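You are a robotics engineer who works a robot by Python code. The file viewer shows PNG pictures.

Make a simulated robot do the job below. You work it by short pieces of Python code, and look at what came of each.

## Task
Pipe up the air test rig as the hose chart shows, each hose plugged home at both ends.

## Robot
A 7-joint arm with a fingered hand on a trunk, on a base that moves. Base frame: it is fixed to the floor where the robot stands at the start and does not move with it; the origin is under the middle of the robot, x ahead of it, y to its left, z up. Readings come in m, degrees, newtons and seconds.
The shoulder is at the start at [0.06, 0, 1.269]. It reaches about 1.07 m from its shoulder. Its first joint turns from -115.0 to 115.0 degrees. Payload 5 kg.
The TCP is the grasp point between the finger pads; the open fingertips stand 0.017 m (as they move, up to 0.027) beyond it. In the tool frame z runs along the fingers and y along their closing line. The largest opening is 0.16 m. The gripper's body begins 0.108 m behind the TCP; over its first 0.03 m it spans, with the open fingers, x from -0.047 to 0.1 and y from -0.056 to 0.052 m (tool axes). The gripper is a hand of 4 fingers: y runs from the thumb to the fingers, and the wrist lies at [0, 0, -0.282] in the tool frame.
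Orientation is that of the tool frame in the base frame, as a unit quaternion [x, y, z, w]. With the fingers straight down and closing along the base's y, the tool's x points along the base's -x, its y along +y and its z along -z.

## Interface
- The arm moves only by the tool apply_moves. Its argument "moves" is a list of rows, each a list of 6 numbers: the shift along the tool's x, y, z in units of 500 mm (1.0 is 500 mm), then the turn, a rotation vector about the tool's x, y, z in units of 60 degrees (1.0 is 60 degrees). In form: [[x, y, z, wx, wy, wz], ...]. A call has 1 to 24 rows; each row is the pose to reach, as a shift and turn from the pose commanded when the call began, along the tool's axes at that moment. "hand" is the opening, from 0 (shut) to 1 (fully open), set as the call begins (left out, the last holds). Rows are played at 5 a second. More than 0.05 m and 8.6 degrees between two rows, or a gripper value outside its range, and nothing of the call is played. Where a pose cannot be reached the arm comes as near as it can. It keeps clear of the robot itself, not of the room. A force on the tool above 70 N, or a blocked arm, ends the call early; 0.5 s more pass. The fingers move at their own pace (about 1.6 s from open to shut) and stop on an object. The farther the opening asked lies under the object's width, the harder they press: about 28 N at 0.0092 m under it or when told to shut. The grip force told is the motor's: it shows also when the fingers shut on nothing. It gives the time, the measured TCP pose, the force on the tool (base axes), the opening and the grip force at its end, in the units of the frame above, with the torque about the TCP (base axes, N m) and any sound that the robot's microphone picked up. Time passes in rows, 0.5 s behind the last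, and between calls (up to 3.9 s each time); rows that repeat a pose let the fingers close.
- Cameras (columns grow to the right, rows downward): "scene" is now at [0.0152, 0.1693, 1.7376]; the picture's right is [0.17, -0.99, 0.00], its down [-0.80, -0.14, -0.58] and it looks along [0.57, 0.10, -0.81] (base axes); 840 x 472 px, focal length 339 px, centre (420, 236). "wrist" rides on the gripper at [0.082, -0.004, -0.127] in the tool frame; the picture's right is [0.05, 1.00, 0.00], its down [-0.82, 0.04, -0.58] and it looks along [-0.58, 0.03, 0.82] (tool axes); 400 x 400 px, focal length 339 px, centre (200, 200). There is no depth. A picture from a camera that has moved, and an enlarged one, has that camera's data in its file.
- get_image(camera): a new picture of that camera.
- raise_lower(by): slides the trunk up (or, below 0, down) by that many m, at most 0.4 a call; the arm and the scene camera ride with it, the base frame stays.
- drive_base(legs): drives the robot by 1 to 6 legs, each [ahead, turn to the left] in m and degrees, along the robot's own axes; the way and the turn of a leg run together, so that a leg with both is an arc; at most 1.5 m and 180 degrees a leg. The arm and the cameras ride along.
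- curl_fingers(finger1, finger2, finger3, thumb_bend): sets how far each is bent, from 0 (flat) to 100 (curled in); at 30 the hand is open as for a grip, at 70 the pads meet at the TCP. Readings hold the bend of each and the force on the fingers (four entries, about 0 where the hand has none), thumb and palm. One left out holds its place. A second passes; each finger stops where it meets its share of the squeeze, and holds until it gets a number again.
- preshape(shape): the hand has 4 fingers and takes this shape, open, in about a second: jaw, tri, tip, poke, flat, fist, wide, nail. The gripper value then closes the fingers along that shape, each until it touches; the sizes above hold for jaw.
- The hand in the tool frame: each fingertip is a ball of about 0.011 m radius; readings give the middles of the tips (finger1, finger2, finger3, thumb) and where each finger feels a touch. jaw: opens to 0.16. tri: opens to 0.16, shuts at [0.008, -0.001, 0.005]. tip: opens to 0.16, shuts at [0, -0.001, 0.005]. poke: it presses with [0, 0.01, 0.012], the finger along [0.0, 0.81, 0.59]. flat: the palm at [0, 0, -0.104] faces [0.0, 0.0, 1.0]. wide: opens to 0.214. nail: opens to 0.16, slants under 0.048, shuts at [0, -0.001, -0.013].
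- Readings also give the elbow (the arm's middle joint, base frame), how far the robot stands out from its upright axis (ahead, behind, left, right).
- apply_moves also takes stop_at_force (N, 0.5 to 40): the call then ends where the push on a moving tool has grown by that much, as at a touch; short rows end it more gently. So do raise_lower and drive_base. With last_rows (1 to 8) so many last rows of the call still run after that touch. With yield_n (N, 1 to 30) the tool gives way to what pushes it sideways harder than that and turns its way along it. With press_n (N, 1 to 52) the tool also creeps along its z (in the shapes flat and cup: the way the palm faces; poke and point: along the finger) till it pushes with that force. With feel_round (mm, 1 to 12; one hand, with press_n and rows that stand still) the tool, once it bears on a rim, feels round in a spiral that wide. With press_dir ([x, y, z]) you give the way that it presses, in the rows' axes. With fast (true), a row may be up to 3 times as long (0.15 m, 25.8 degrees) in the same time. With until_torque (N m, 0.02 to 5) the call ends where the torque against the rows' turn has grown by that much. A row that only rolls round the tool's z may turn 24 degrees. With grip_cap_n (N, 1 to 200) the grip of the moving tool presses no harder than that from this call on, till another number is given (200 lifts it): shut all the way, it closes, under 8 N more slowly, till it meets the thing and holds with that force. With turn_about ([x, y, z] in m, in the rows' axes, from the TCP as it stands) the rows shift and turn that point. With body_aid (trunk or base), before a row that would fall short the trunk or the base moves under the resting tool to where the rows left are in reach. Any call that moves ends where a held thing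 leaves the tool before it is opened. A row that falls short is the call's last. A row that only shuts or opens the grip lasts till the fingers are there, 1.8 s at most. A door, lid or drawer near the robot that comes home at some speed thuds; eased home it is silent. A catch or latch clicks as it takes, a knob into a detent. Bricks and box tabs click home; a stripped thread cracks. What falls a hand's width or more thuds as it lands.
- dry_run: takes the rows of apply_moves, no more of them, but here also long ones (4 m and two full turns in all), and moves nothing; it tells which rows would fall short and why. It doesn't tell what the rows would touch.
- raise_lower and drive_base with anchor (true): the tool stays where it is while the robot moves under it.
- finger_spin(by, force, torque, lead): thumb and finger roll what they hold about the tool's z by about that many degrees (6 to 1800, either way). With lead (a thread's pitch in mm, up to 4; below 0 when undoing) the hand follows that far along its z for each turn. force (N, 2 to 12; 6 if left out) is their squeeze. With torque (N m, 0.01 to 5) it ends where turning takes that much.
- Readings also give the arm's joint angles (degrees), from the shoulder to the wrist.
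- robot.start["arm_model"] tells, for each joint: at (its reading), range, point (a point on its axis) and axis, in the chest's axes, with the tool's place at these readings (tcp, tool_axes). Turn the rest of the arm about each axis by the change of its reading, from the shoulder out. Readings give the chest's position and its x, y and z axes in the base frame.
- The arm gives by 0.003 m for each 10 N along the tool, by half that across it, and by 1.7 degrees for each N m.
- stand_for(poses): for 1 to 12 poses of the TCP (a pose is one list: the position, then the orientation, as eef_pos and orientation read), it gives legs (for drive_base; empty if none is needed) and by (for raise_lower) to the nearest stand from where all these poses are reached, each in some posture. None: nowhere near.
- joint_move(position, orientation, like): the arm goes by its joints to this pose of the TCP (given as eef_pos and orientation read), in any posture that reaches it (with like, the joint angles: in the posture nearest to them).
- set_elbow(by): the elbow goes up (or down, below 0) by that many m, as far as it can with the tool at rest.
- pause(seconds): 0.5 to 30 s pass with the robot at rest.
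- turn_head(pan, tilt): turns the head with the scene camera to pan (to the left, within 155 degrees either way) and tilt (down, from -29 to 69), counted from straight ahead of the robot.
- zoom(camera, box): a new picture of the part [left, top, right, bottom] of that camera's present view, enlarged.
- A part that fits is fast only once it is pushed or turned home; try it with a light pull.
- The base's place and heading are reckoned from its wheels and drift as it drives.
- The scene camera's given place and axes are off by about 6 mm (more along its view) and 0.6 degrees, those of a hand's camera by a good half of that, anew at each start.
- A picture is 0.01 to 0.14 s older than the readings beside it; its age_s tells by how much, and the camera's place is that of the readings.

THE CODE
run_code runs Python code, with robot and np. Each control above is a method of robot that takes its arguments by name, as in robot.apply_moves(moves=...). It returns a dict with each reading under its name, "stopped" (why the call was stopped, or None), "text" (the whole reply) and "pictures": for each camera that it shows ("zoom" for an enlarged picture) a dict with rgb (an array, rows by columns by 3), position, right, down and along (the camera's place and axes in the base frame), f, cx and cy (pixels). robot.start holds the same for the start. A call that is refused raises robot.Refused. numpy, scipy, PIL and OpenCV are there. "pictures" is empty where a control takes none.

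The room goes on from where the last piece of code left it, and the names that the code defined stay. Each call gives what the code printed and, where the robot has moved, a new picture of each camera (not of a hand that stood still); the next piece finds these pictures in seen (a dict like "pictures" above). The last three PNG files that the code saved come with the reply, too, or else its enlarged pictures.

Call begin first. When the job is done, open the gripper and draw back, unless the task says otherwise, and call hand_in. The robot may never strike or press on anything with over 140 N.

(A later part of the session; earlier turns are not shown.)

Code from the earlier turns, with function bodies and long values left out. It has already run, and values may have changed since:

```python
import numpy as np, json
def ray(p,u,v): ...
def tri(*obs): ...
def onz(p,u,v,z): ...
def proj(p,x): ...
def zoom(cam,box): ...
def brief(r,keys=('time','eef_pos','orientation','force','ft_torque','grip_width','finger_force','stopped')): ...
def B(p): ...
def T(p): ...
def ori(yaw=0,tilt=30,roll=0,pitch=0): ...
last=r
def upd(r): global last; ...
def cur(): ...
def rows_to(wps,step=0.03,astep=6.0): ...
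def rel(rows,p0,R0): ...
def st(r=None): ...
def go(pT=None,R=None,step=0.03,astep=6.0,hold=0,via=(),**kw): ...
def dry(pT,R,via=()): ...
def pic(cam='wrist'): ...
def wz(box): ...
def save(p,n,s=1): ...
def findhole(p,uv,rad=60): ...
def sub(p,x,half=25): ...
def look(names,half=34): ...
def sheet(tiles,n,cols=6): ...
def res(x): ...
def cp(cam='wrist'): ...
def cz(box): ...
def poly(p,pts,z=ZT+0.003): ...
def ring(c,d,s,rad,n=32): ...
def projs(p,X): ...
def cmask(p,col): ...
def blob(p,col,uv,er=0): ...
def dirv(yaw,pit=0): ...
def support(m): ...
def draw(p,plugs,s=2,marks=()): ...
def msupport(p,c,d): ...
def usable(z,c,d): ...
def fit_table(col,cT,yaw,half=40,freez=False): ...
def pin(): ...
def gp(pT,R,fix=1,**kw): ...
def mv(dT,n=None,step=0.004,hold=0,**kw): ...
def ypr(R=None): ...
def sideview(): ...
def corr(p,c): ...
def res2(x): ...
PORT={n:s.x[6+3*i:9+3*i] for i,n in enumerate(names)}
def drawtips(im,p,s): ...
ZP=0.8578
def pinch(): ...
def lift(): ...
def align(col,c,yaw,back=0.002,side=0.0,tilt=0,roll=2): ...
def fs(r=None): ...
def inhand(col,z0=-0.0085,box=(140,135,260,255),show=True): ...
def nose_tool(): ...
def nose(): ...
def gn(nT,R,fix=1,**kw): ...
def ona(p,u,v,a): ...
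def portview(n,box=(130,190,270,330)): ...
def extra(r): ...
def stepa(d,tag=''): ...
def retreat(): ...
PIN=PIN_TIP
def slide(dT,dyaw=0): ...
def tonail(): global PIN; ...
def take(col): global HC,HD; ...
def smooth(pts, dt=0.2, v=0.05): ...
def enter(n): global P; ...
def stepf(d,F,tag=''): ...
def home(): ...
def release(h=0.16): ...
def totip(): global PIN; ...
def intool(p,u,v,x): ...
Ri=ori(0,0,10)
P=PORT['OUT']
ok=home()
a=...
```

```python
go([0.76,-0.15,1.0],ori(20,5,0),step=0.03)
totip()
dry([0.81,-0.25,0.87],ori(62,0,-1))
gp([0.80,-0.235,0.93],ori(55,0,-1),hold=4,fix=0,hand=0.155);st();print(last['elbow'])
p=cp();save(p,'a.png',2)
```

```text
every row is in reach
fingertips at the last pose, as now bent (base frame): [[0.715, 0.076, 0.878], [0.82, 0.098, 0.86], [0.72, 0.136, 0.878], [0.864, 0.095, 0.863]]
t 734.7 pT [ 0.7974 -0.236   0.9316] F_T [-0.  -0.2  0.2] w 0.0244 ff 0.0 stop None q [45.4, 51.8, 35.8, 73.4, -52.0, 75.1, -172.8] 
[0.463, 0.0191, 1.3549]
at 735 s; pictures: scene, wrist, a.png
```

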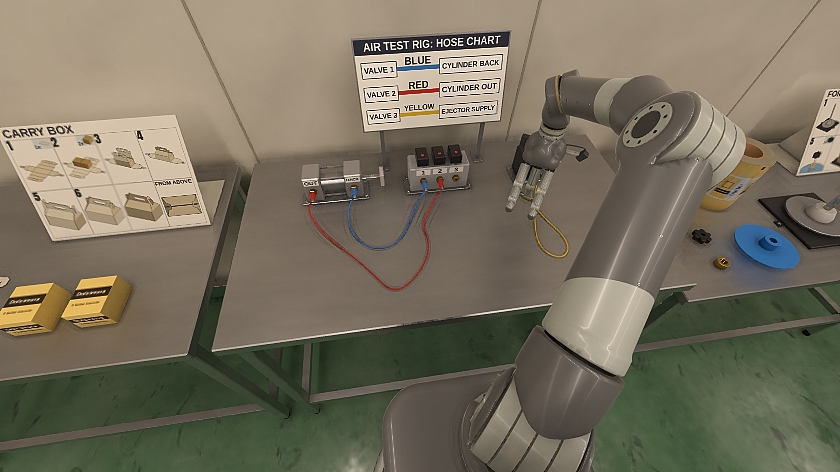

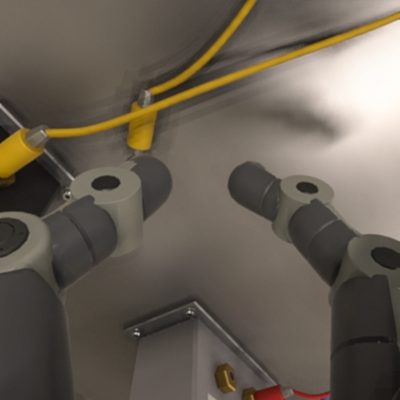

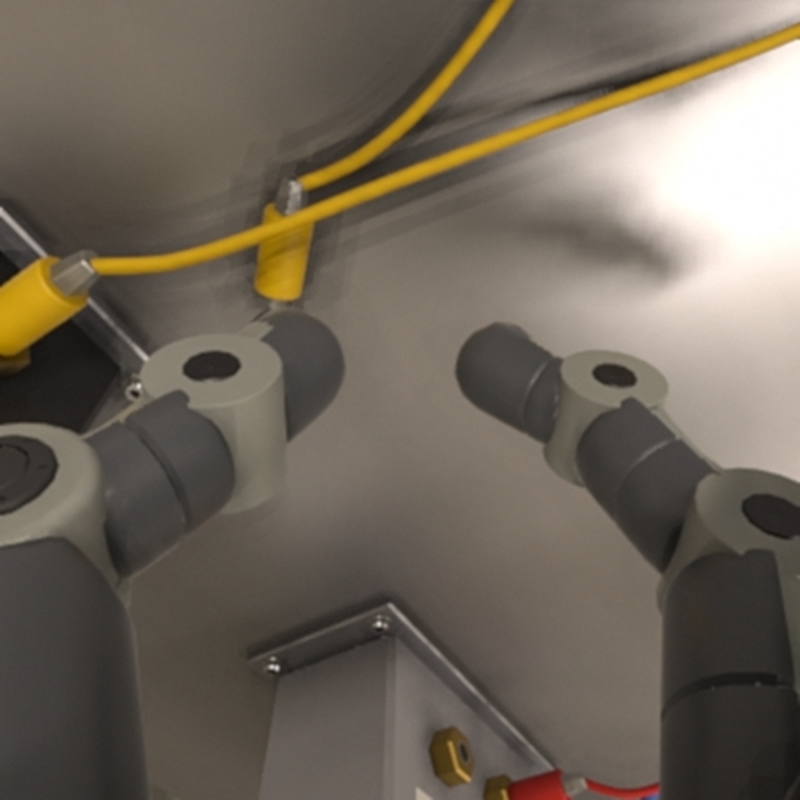

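```python
p1=p
f=T(onz(p,146,92,ZP));n_=T(onz(p,139,147,ZP));c=T(onz(p,142,126,ZP));yaw=np.degrees(np.arctan2(*(n_-f)[[1,0]]));print(c,yaw)
gp([0.845,-0.215,0.94],ori(55,0,-1),hold=4,fix=0);p2=cp();save(p2,'a.png',2)
print([proj(p2,B(c))*2])
for uv in [(100,266),(170,262),(240,242),(310,215),(400,180),(520,135)]:
    print(uv,[ (z,T(onz(p1,uv[0]/2,uv[1]/2,z))[:2].round(3).tolist(),(proj(p2,onz(p1,uv[0]/2,uv[1]/2,z))*2).round().tolist()) for z in (0.87,0.885,0.90)])
```

```text
[ 0.8296 -0.2549  0.8578] 45.4459898361818
[array([381.1251,  85.8188])]
(100, 266) [(0.87, [0.874, -0.283], [189.0, 92.0]), (0.885, [0.864, -0.285], [196.0, 75.0]), (0.9, [0.854, -0.286], [206.0, 55.0])]
(170, 262) [(0.87, [0.855, -0.273], [264.0, 87.0]), (0.885, [0.847, -0.276], [272.0, 70.0]), (0.9, [0.839, -0.278], [282.0, 50.0])]
(240, 242) [(0.87, [0.834, -0.267], [341.0, 62.0]), (0.885, [0.827, -0.27], [350.0, 44.0]), (0.9, [0.821, -0.273], [361.0, 23.0])]
(310, 215) [(0.87, [0.812, -0.263], [419.0, 28.0]), (0.885, [0.807, -0.266], [429.0, 10.0]), (0.9, [0.802, -0.269], [441.0, -12.0])]
(400, 180) [(0.87, [0.785, -0.258], [520.0, -17.0]), (0.885, [0.783, -0.261], [531.0, -36.0]), (0.9, [0.78, -0.265], [544.0, -59.0])]
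(520, 135) [(0.87, [0.753, -0.251], [657.0, -74.0]), (0.885, [0.753, -0.255], [669.0, -94.0]), (0.9, [0.753, -0.259], [684.0, -119.0])]
at 736 s; pictures: scene, wrist, a.png
```

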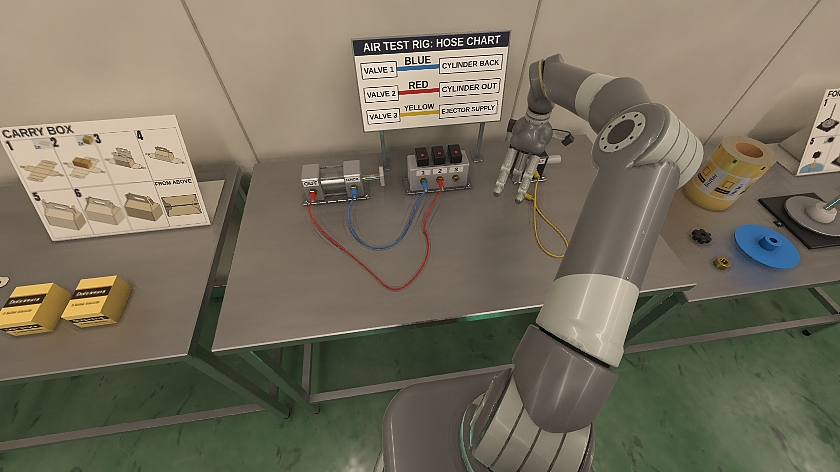

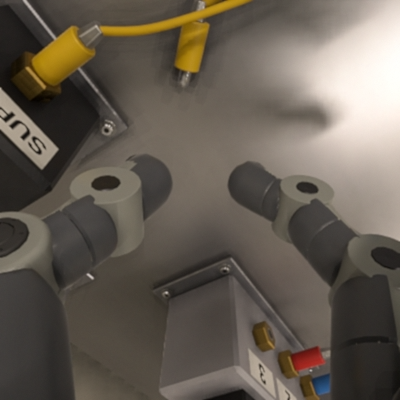

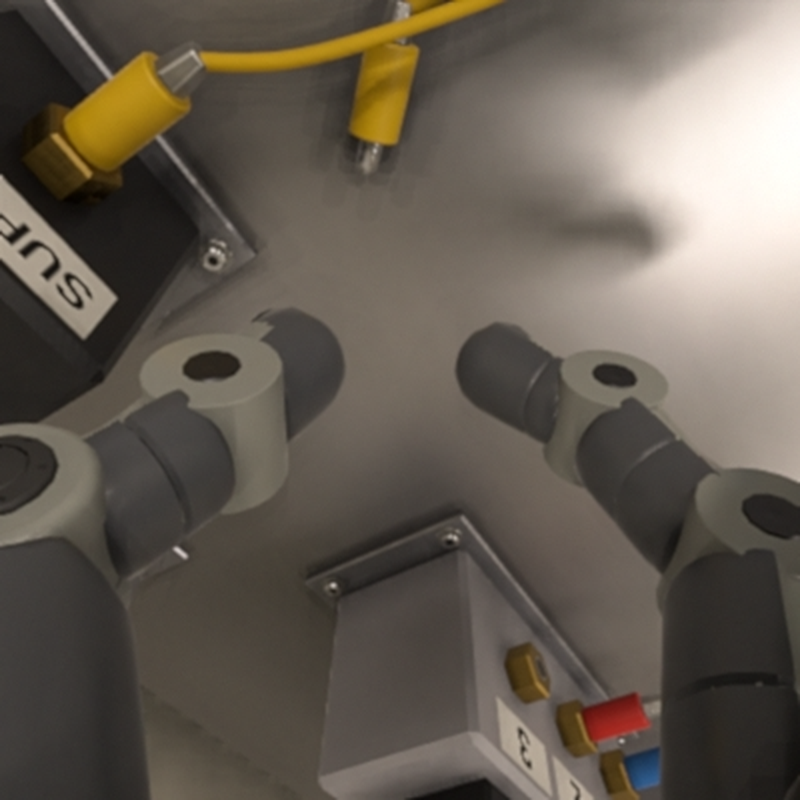

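```python
cy=np.array([0.8296,-0.2549,ZP]);fw=T(dirv(45.4));rt=np.array([fw[1],-fw[0],0])
gp([0.81,-0.2,0.97],ori(20,10,0),fix=0,hand=0.02)
Rk=ori(-44.6,20,1)
gp([0.82,-0.22,0.96],Rk,fix=0,hold=4);st();fs()
def thumb():
    p0,R0=cur();return T(p0+R0@np.array(last['fingertips'][3]))
tb=cy+0.007*fw+0.0215*rt;tb[2]=0.866
d=tb+0.02*fw+np.array([0,0,0.05])-thumb();r=mv(d,step=0.006,hold=2,stop_at_force=3);st();print(thumb(),tb)
p=cp();save(draw(p,[(B(cy),dirv(45.4))],2,marks=[B(tb)]),'a.png')
```

```text
t 741.0 pT [ 0.8216 -0.2189  0.9634] F_T [ 0.2 -0.4 -0.2] w 0.0046 ff 0.0 stop None q [36.7, 37.7, 24.1, 91.1, -48.2, 46.4, -51.6] 
  ff [0.0, 0.0, 0.1, 0.0, 0.0, 0.1] tips [[0.03, 0.1253, -0.0151], [-0.0002, 0.0112, 0.0064], [-0.0303, 0.1246, -0.015], [-0.0003, -0.0151, 0.0038]] touch None [1.0, 69.0, 1.0, 69.0]
t 744.4 pT [ 0.8725 -0.2361  0.9198] F_T [ 0.5  0.  -0.1] w 0.0046 ff 0.0 stop None q [33.3, 48.3, 22.0, 78.9, -49.7, 48.1, -53.4] 
[ 0.8631 -0.2479  0.9162] [ 0.8498 -0.265   0.866 ]
at 744 s; pictures: scene, wrist, a.png
```

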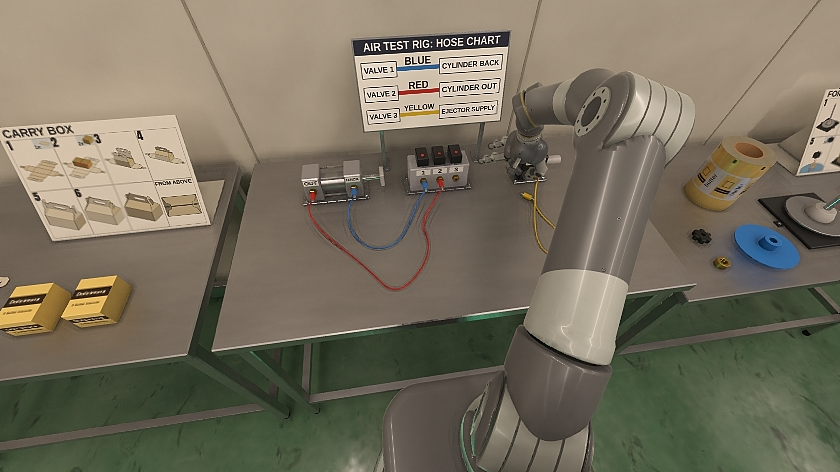

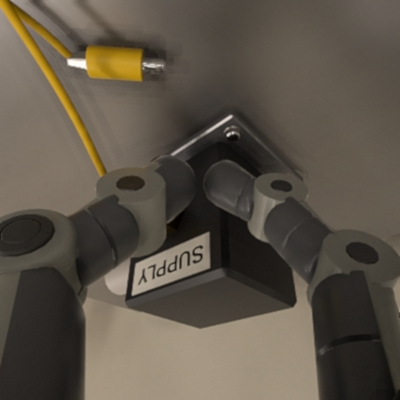

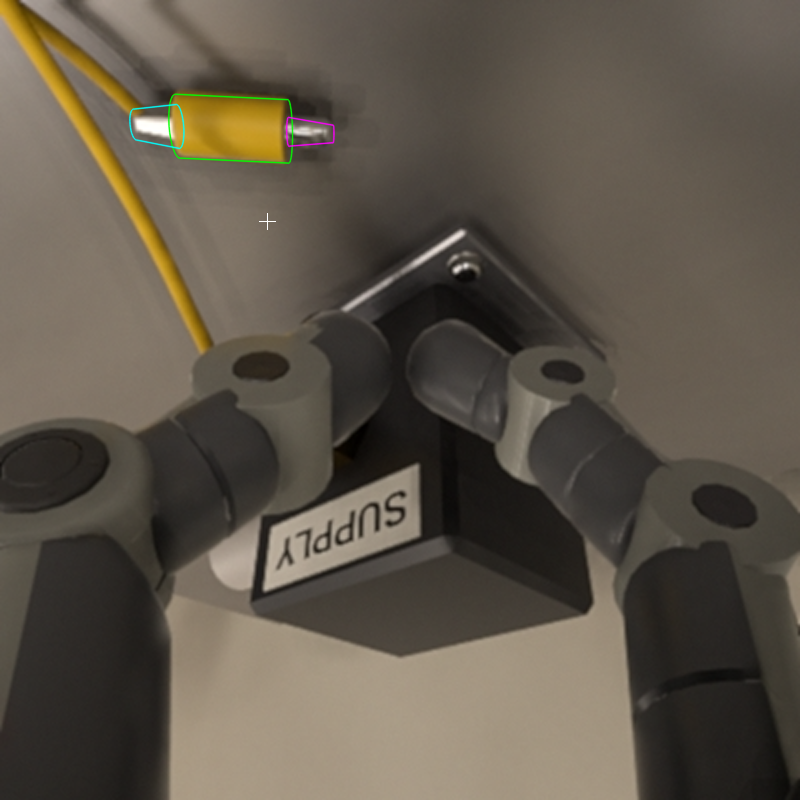

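```python
r=mv(tb+0.014*fw+np.array([0,0,0.014])-thumb(),step=0.003,stop_at_force=3);st();print(thumb())
if not r['stopped']:
    r=mv(tb+np.array([0,0,0.004])-thumb(),step=0.002,stop_at_force=3);st();print(thumb());fs()
a=cp()
if not r['stopped']:
    r=mv([0,0,-0.008],step=0.001,stop_at_force=2.5);st();print(thumb());fs()
    r=mv([0,0,0.001],n=1)
    r=mv(-0.014*rt-0.003*fw,step=0.002,stop_at_force=4);st();print(thumb())
b=cp();save(np.hstack([a['rgb'],b['rgb']]),'a.png',2)
```

```text
t 747.5 pT [ 0.8686 -0.2454  0.8847] F_T [ 0.1 -0.5  0.8] w 0.0046 ff 0.1 stop None q [33.3, 50.8, 20.6, 79.6, -50.1, 44.1, -51.2] 
[ 0.8592 -0.2572  0.8811]
t 749.7 pT [ 0.8585 -0.2525  0.8724] F_T [0.1 0.7 0.5] w 0.0032 ff 0.1 stop None q [34.2, 51.0, 20.1, 81.2, -50.1, 41.9, -50.4] 
[ 0.8491 -0.2644  0.8688]
  ff [0.0, 0.0, 0.0, 0.0, 0.0, 0.0] tips [[0.03, 0.1253, -0.0151], [-0.0002, 0.0112, 0.0064], [-0.0303, 0.1246, -0.015], [-0.0003, -0.0151, 0.0038]] touch None [1.0, 69.0, 1.0, 69.0]
t 751.3 pT [ 0.8581 -0.2524  0.872 ] F_T [-0.5 -0.1  0.7] w 0.0038 ff 0.0 stop stopped in row 5: the force on the tool changed by as much as was asked; the commanded pose now lies on the row's line, as far along as the tool got q [34.0, 51.2, 20.0, 81.1, -50.2, 41.8, -50.2] 
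[ 0.8487 -0.2635  0.8679]
  ff [0.0, 0.0, 0.0, 0.1, 0.6, 0.0] tips [[0.03, 0.1253, -0.0151], [-0.0002, 0.0112, 0.0064], [-0.0303, 0.1246, -0.015], [0.0003, -0.0146, 0.0041]] touch [None, None, None, [0.0088, -0.0166, 0.0185]] [1.0, 69.0, 1.0, 69.0]
t 753.9 pT [ 0.8472 -0.2448  0.8719] F_T [0.3 0.1 0.2] w 0.0036 ff 0.0 stop None q [34.0, 49.2, 19.6, 84.7, -50.1, 39.9, -48.2] 
[ 0.8369 -0.2572  0.8671]
at 754 s; pictures: scene, wrist, a.png
```

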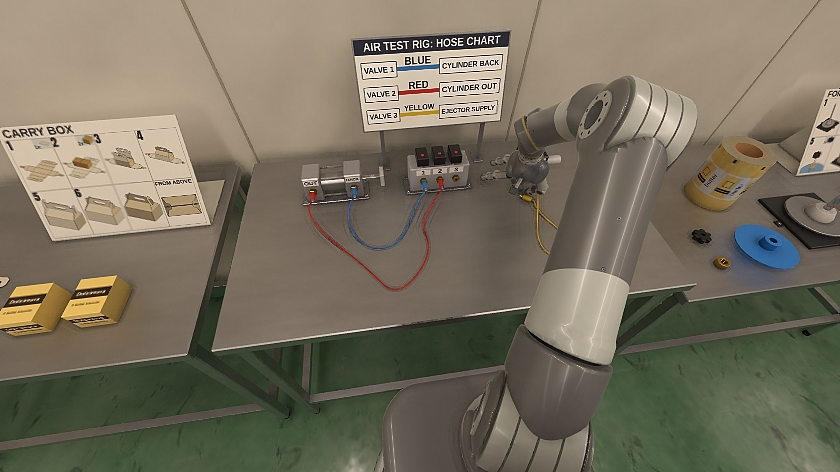

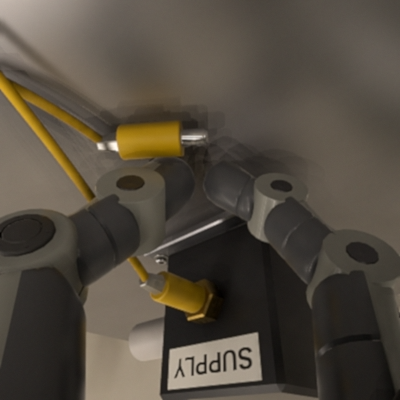

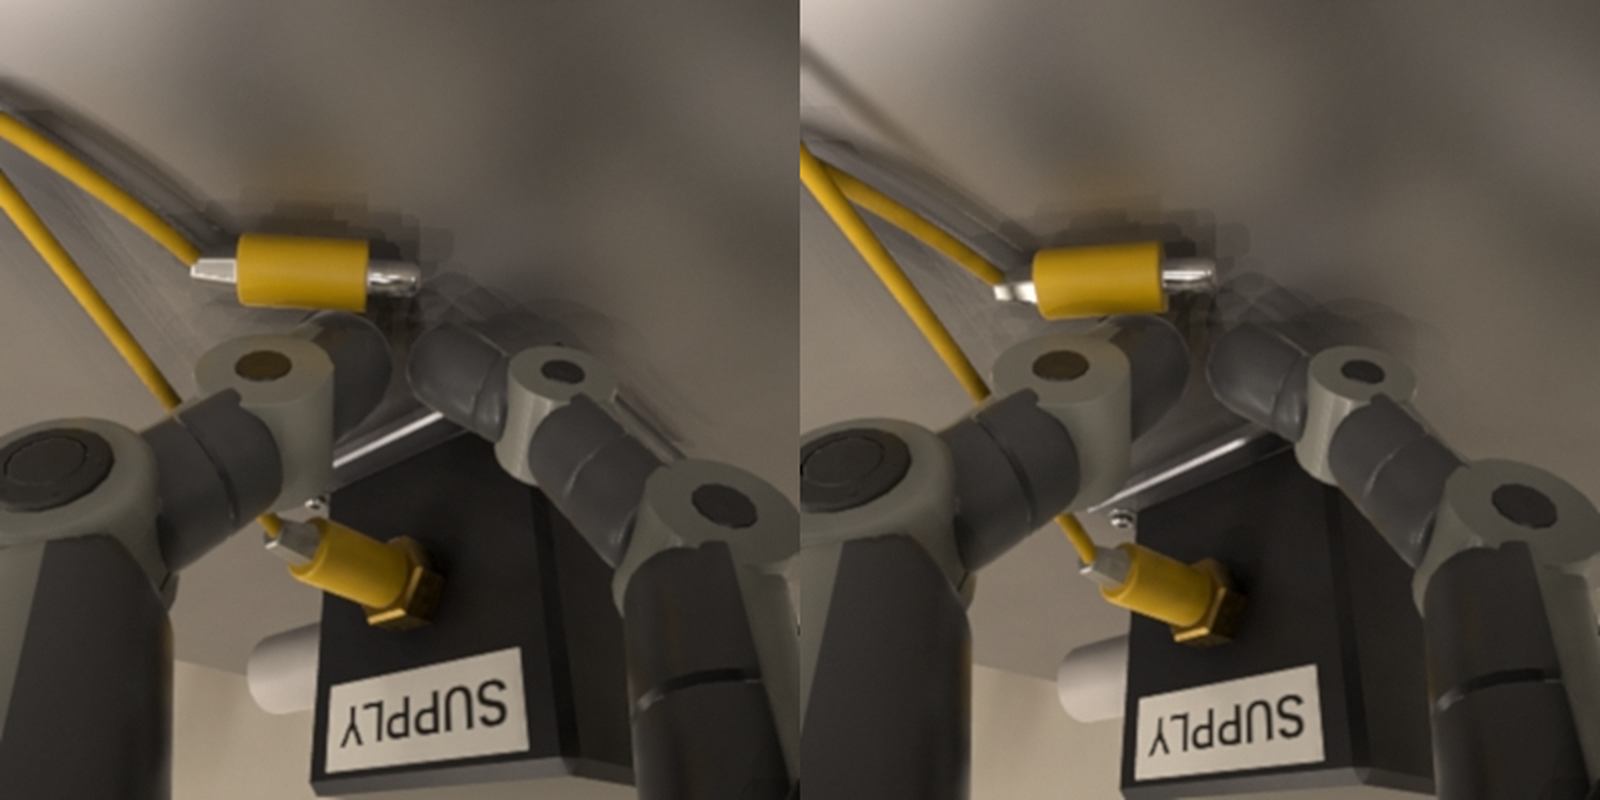

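```python
ims=[]
for k in range(3):
    r=mv(-0.014*rt-(0.005 if k<2 else 0.002)*fw,step=0.002,stop_at_force=4);st();print(thumb())
    ims.append(cp()['rgb'])
    if r['stopped']:break
save(np.hstack(ims),'a.png',1.3)
```

```text
t 755.9 pT [ 0.8336 -0.2404  0.871 ] F_T [-0.3 -0.3 -0.5] w 0.0036 ff 0.1 stop None q [34.0, 47.3, 19.1, 88.3, -50.2, 37.9, -46.2] 
[ 0.8233 -0.2528  0.8662]
t 757.9 pT [ 0.8198 -0.2327  0.8724] F_T [ 0.6 -1.2  0.3] w 0.0036 ff 0.0 stop None q [34.0, 45.5, 18.6, 91.7, -50.2, 36.1, -44.4] 
[ 0.8095 -0.2451  0.8676]
t 759.9 pT [ 0.8084 -0.2233  0.8727] F_T [ 0.5  0.3 -0.8] w 0.0036 ff 0.1 stop None q [33.4, 43.8, 18.0, 94.8, -50.4, 34.5, -42.2] 
[ 0.7982 -0.2357  0.8679]
at 760 s; pictures: scene, wrist, a.png
```

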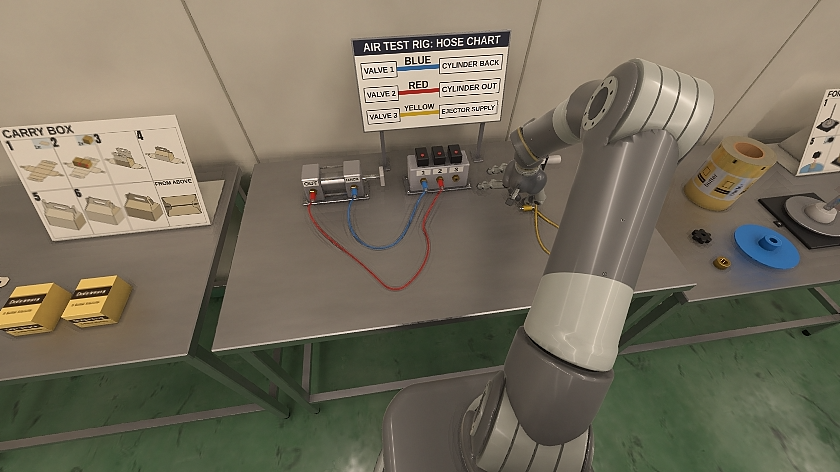

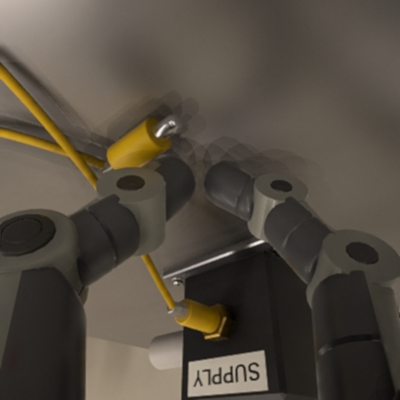

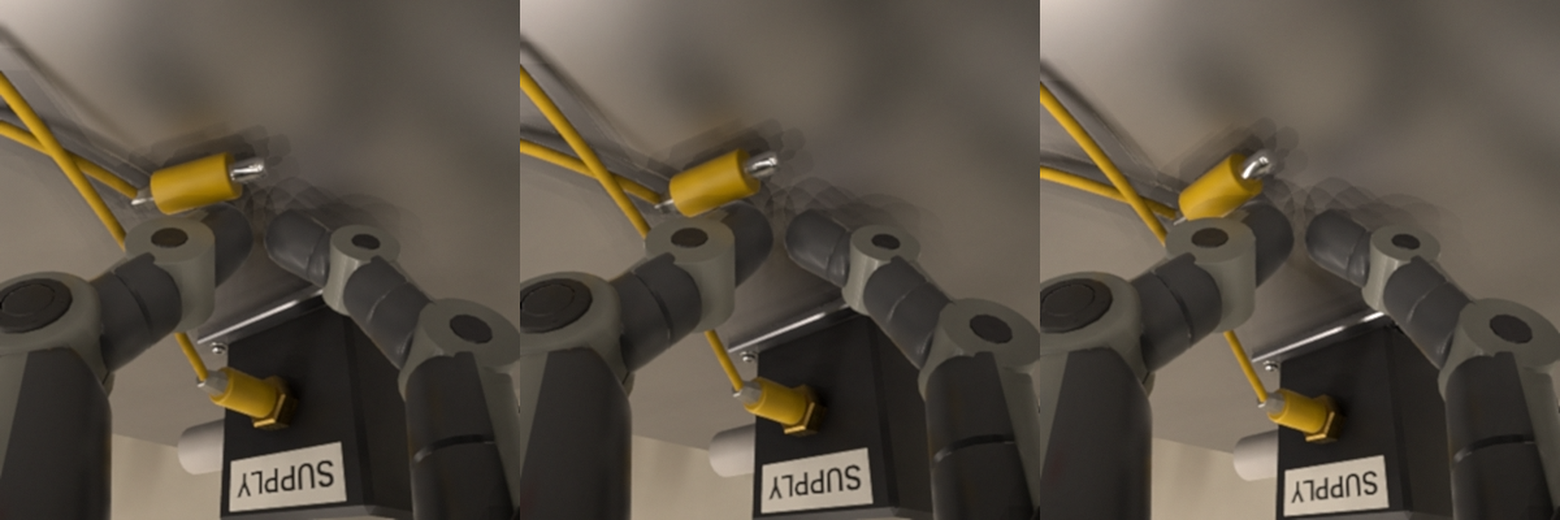

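```python
r=mv([0.004,0.003,0.02],step=0.004,stop_at_force=3);r=mv([0,0,0.06],step=0.015,hand=0.15)
go([0.76,-0.22,0.98],ori(0,0,0),hold=4);st()
p=cp();save(p,'a.png',2)
```

```text
t 765.5 pT [ 0.761  -0.2189  0.9787] F_T [-0.  -0.1  0.1] w 0.0239 ff 0.0 stop None q [48.2, 43.1, 36.4, 81.3, -47.6, 75.8, -119.2]
at 766 s; pictures: scene, wrist, a.png
```

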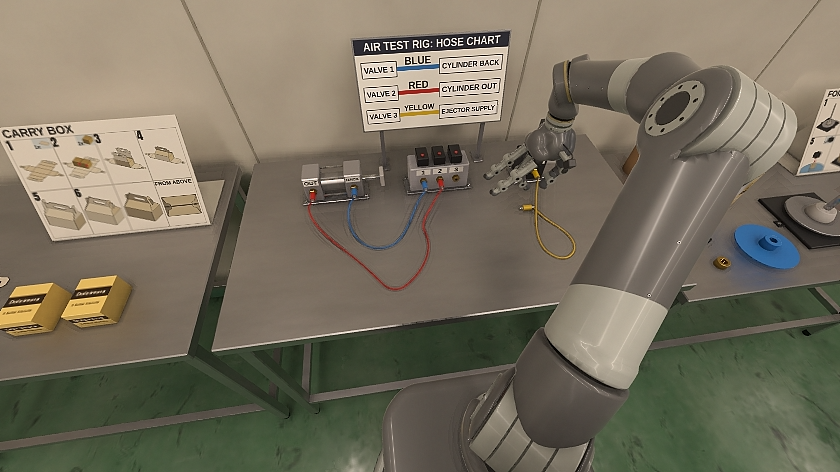

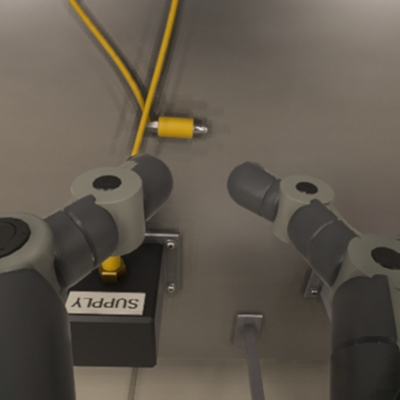

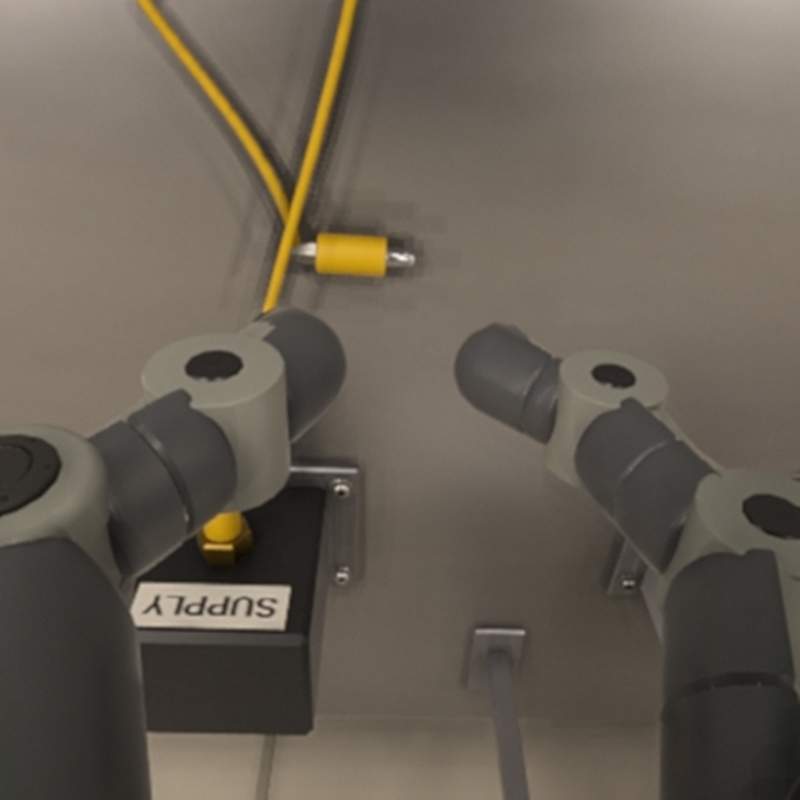

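```python
c,yaw,im=fit_table('y',T(onz(p,176,127,ZP)),90)
dry([c[0],c[1],0.868],ori(yaw,0,-1),via=[([c[0],c[1],0.95],ori(yaw,0,-1))])
dry([c[0],c[1],0.868],ori(yaw-15,0,-1),via=[([c[0],c[1],0.95],ori(yaw-15,0,-1))])
save(im,'a.png')
```

```text
plug [ 0.7842 -0.2373  0.8578] yaw 89.2 rms px 0.8
would fall short: row 1, 2 (row 1: joint 7 at its end (1 is at the shoulder); short by 0.012 m and 27.0 degrees; another posture of the arm reaches the last pose; with body_aid the robot looks for a place from which the rows are in reach)
fingertips at the last pose, as now bent (base frame): [[0.709, 0.02, 0.881], [0.791, 0.088, 0.862], [0.686, 0.076, 0.881], [0.835, 0.106, 0.864]]
would fall short: row 1, 2 (row 1: joint 7 at its end (1 is at the shoulder); short by 0.006 m and 11.0 degrees; another posture of the arm reaches the last pose; with body_aid the robot looks for a place from which the rows are in reach)
fingertips at the last pose, as now bent (base frame): [[0.693, 0.05, 0.881], [0.79, 0.094, 0.862], [0.684, 0.109, 0.881], [0.836, 0.1, 0.864]]
at 766 s; pictures: scene, wrist, a.png
```

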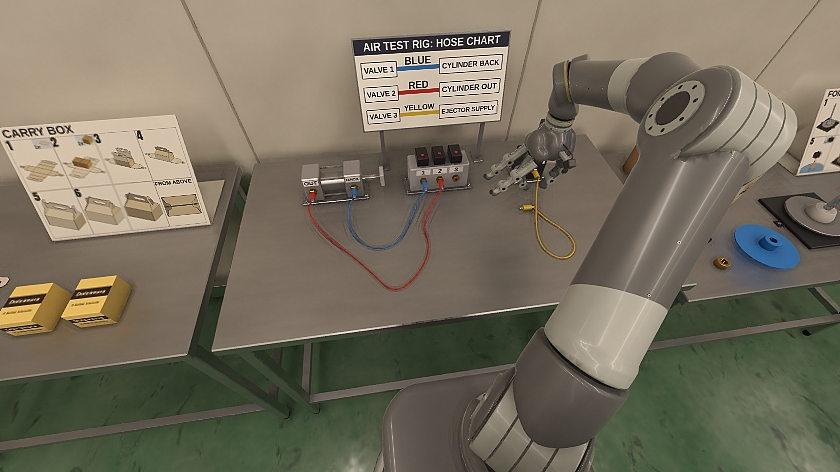

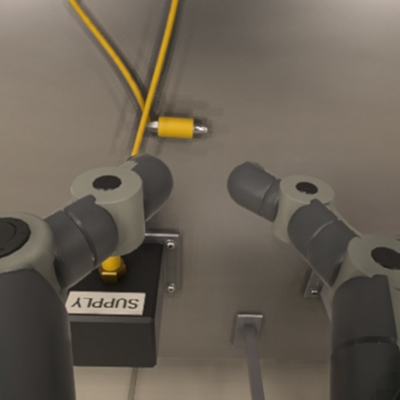

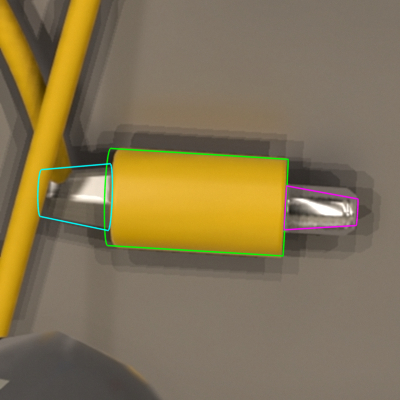

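```python
t=c+np.array([0,0.002,0])
Rg=ori(58,0,-1)
gp([t[0],t[1],0.93],Rg,hold=4,fix=0,hand=0.19);st()
gp([t[0],t[1],0.895],Rg,hold=2,fix=1,step=0.01);st();print(pin(),ypr())
a=cp()
pm,Rm=a['tm'];d=t-T(pm+Rm@PIN)
mv([d[0],d[1],0.876-pin()[2]],step=0.004,hold=1,stop_at_force=3)
r=mv([0,0,-0.018],step=0.001,stop_at_force=3);st();print(pin(),r['finger forces'])
b=cp();save(np.hstack([draw(a,[(B(c),dirv(yaw))],2),draw(b,[],2)]),'a.png')
```

```text
t 768.4 pT [ 0.7823 -0.2367  0.9357] F_T [-0.1  0.2 -0.1] w 0.0297 ff 0.1 stop None q [50.0, 51.4, 41.5, 77.0, -56.7, 75.3, -173.3] 
t 770.4 pT [ 0.7838 -0.2355  0.8985] F_T [-0.3 -0.1  0.1] w 0.0297 ff 0.0 stop None q [50.1, 54.4, 41.6, 78.3, -58.2, 71.1, -169.8] 
[ 0.7844 -0.2359  0.8935] [58.   0.1 -1.1]
t 775.7 pT [ 0.7823 -0.2347  0.8682] F_T [-0.3 -0.5  1. ] w 0.0301 ff 0.1 stop stopped in row 15: the force on the tool changed by as much as was asked; the commanded pose now lies on the row's line, as far along as the tool got q [49.7, 56.5, 40.5, 79.1, -58.6, 67.9, -167.8] 
[ 0.7829 -0.235   0.8632] [0.1, 0.7, 0.0, 0.0, 0.0, 0.1]
at 776 s; pictures: scene, wrist, a.png
```

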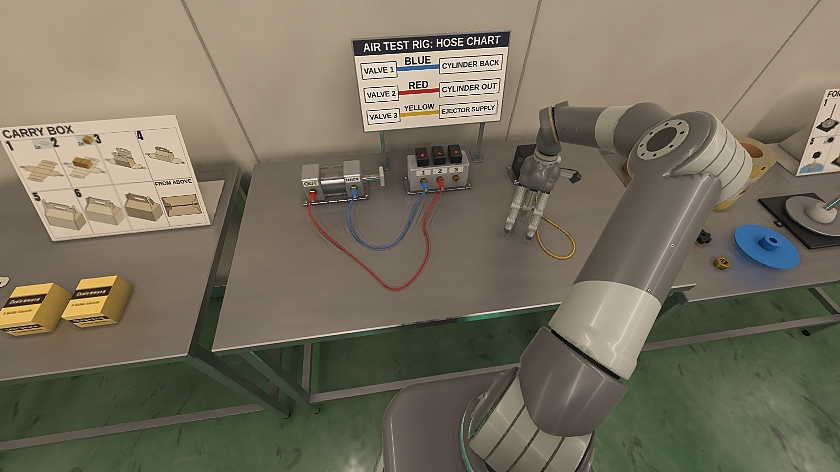

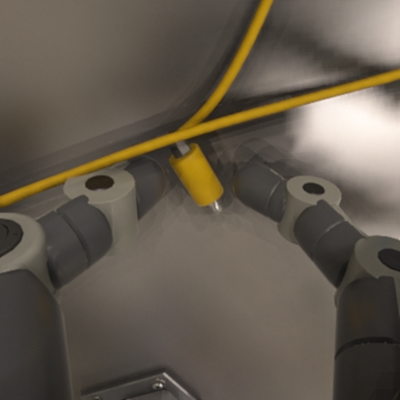

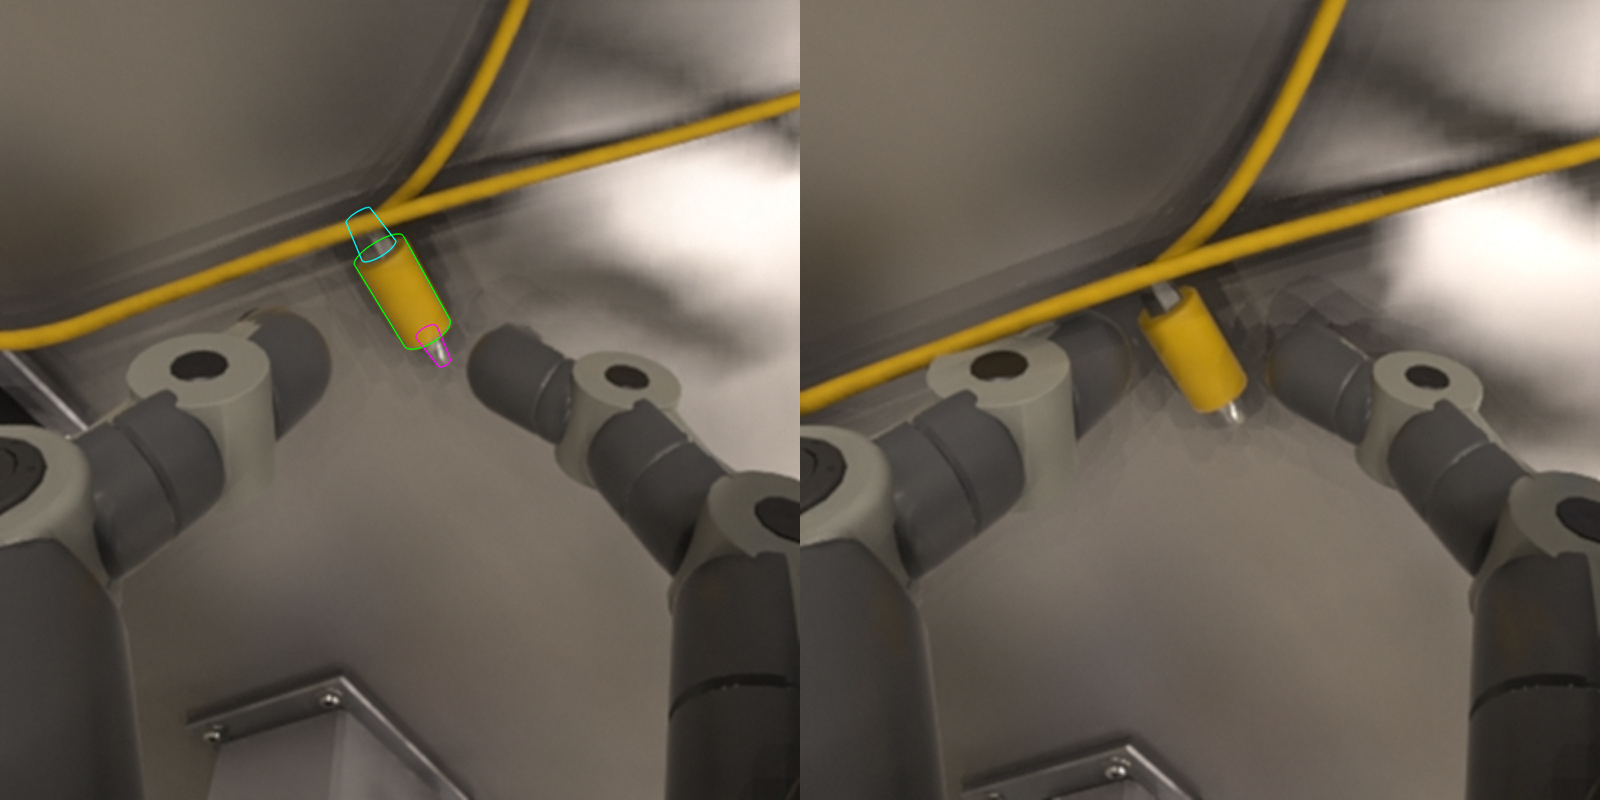

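```python
r=upd(robot.apply_moves(moves=[[0]*6]*14,hand=0.0,press_n=3,grip_cap_n=4));st();fs()
b=cz([130,120,270,260]);save(b,'a.png',1.5)
```

```text
t 780.0 pT [ 0.7815 -0.2349  0.8698] F_T [-0.  -0.1  3. ] w 0.0087 ff 3.7 stop None q [49.7, 56.5, 40.5, 79.0, -58.6, 67.8, -167.8] 
  ff [0.0, 4.2, 0.1, 0.1, 4.7, 0.1] tips [[0.0301, 0.1062, -0.0006], [0.0, 0.0146, 0.0061], [-0.03, 0.1056, -0.0012], [0.0002, -0.0166, 0.0047]] touch [None, [-0.0004, 0.0073, 0.0089], None, [0.0006, -0.0074, 0.0089]] [17.0, 68.0, 18.0, 68.0]
at 780 s; pictures: scene, wrist, a.png
```

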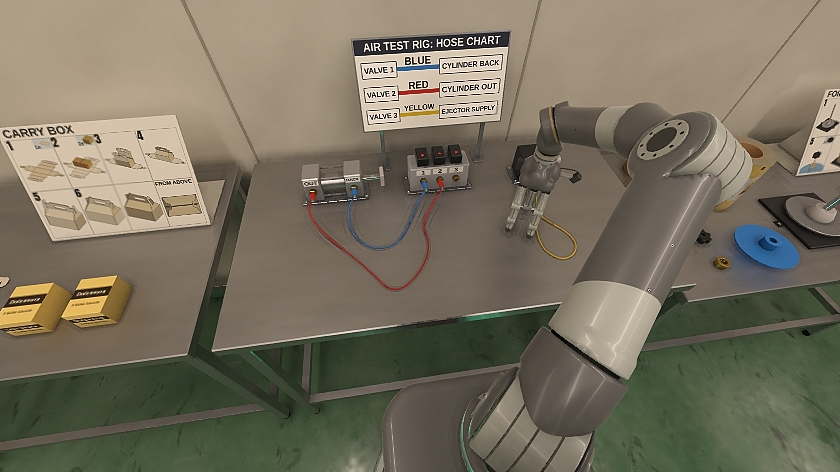

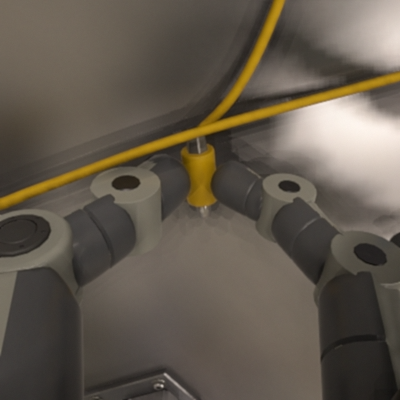

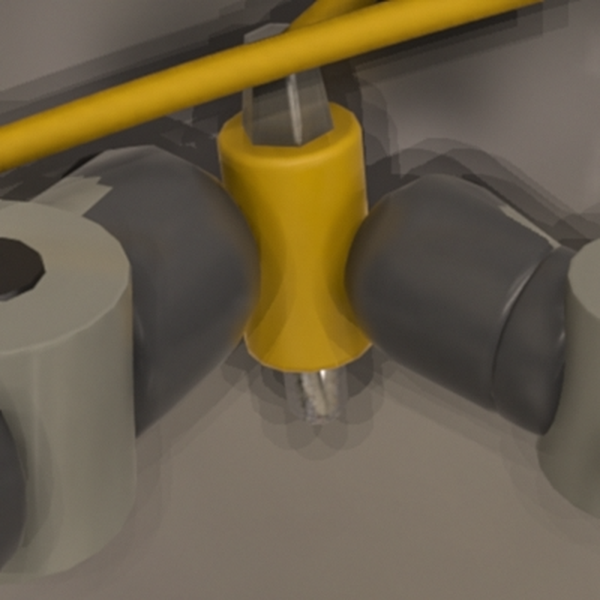

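```python
q,yaw=slide([-0.01,0.09,0],-18)
mv([0,0,0.03],step=0.015)
tonail()
p=cp();save(p,'a.png',2);print(q,yaw)
```

```text
t 783.5 pT [ 0.7711 -0.145   0.8716] F_T [ 1.  -0.2 -0.1] w 0.0071 ff 4.0 stop None q [43.9, 50.6, 38.8, 89.1, -54.9, 62.5, -139.0] 
t 788.6 pT [ 0.7725 -0.1431  0.9209] F_T [-0.6 -0.2  0.6] w 0.0249 ff 0.0 stop None q [44.7, 46.4, 40.3, 88.3, -53.1, 67.5, -142.8] 
[ 0.7735 -0.1452  0.8666] 39.9
at 795 s; pictures: scene, wrist, a.png
```

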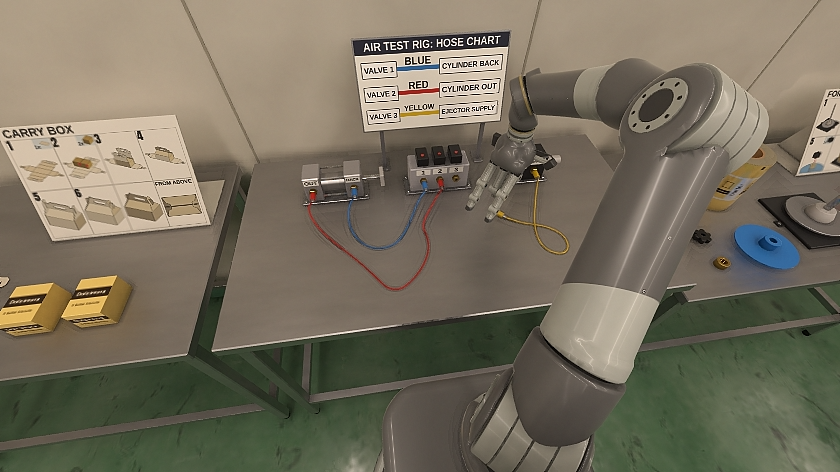

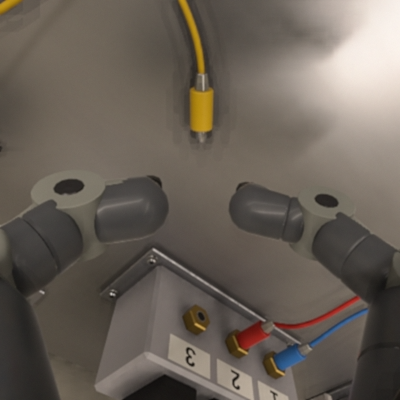

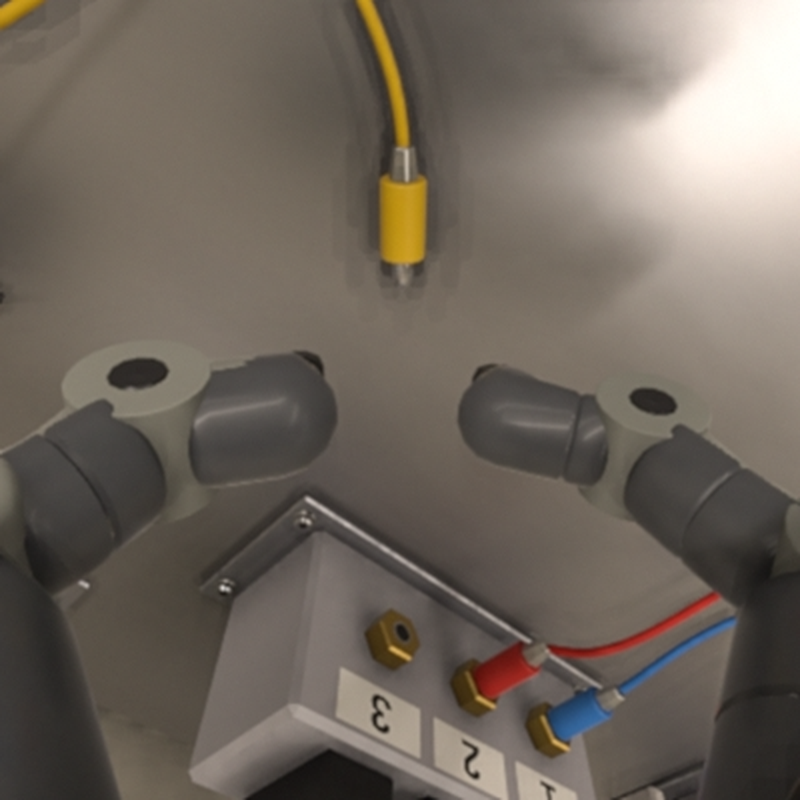

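```python
c=T(onz(p,202,110,ZP))
c,yaw,g=align('y',c,43,back=0.003,roll=1.5)
save(g,'b.png',1.5)
if abs(pin()[2]-0.8624)<0.0025: save(take('y'),'a.png')
```

```text
plug [ 0.7731 -0.1459  0.8578] yaw 42.5 rms px 0.62
plug [ 0.7726 -0.1471  0.8578] yaw 42.6 rms px 0.59
corr [ 0.0025  0.0002 -0.0364] [42.5  0.3  1.5]
t 801.5 pT [ 0.7712 -0.1482  0.8481] F_T [ 0.  -0.9  2.3] w 0.0239 ff 0.1 stop stopped in row 14: the force on the tool changed by as much as was asked; the commanded pose now lies on the row's line, as far along as the tool got q [44.3, 54.0, 38.7, 86.8, -54.6, 63.1, -143.7] 
[ 0.7718 -0.149   0.8609] [0.1, 0.1, 0.1, 0.0, 2.2, 0.1]
[ 0.7719 -0.1491  0.8608] [0.0, 0.0, 0.0, 0.1, 3.9, 0.0]
t 805.0 pT [ 0.7699 -0.1449  0.8504] F_T [-1.1  0.9  4.1] w 0.0096 ff 4.9 stop None q [44.4, 54.3, 39.0, 85.9, -54.1, 64.8, -145.3] 
  ff [3.4, 3.9, 2.7, 0.0, 3.9, 0.0] tips [[0.0291, 0.1097, -0.0029], [0.0002, 0.0138, -0.0125], [-0.0309, 0.1086, -0.0028], [0.0004, -0.0191, -0.014]] touch [[0.0299, 0.1084, 0.0056], [-0.0002, 0.0061, -0.0104], [-0.0306, 0.1084, 0.0066], [0.0005, -0.0092, -0.0111]] [16.0, 73.0, 16.0, 58.0]
t 806.0 pT [ 0.7708 -0.1483  0.8789] F_T [-0.5  0.4  0.5] w 0.0096 ff 4.8 stop None q [44.9, 51.3, 39.6, 86.9, -53.5, 65.8, -145.6] 
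  ff [0.0, 3.9, 0.0, 0.1, 3.9, 0.1] tips [[0.0296, 0.1027, 0.0011], [0.0002, 0.0138, -0.0125], [-0.0306, 0.1007, 0.002], [0.0004, -0.0191, -0.014]] touch [None, [0.0007, 0.0061, -0.0116], None, [-0.0002, -0.0094, -0.011]] [20.0, 73.0, 22.0, 58.0]
t 807.7 pT [ 0.7713 -0.1462  0.8784] F_T [ 0.   0.  -0.1] w 0.0083 ff 12.5 stop None q [44.8, 51.3, 39.6, 86.9, -53.6, 65.8, -145.6] 
t 809.4 pT [ 0.7713 -0.1462  0.8784] F_T [-0.   0.1 -0.2] w 0.0067 ff 28.3 stop None q [44.8, 51.3, 39.6, 86.9, -53.6, 65.8, -145.6] 
  ff [0.1, 23.2, 0.0, 0.0, 22.5, 0.1] tips [[0.0295, 0.0951, 0.0041], [0.0001, 0.0136, -0.0118], [-0.0295, 0.0961, 0.0049], [0.0001, -0.0168, -0.0142]] touch [None, [0.0001, 0.0056, -0.0104], None, [0.0002, -0.0089, -0.0114]] [27.0, 74.0, 26.0, 59.0]
  ff [0.1, 23.2, 0.0, 0.0, 22.5, 0.1] tips [[0.0301, 0.1233, -0.0143], [0.0001, 0.0136, -0.0118], [-0.0308, 0.1251, -0.0148], [0.0001, -0.0168, -0.0142]] touch [None, [-0.0001, 0.0059, -0.0106], None, [0.0, -0.0086, -0.0112]] [1.0, 74.0, 0.0, 59.0]
in hand mm [-2.7 -1.9 -8.4] yaw(left),pitch(up) [ 0.4 -2.3] rms 0.5
at 811 s; pictures: scene, wrist, b.png, a.png
```

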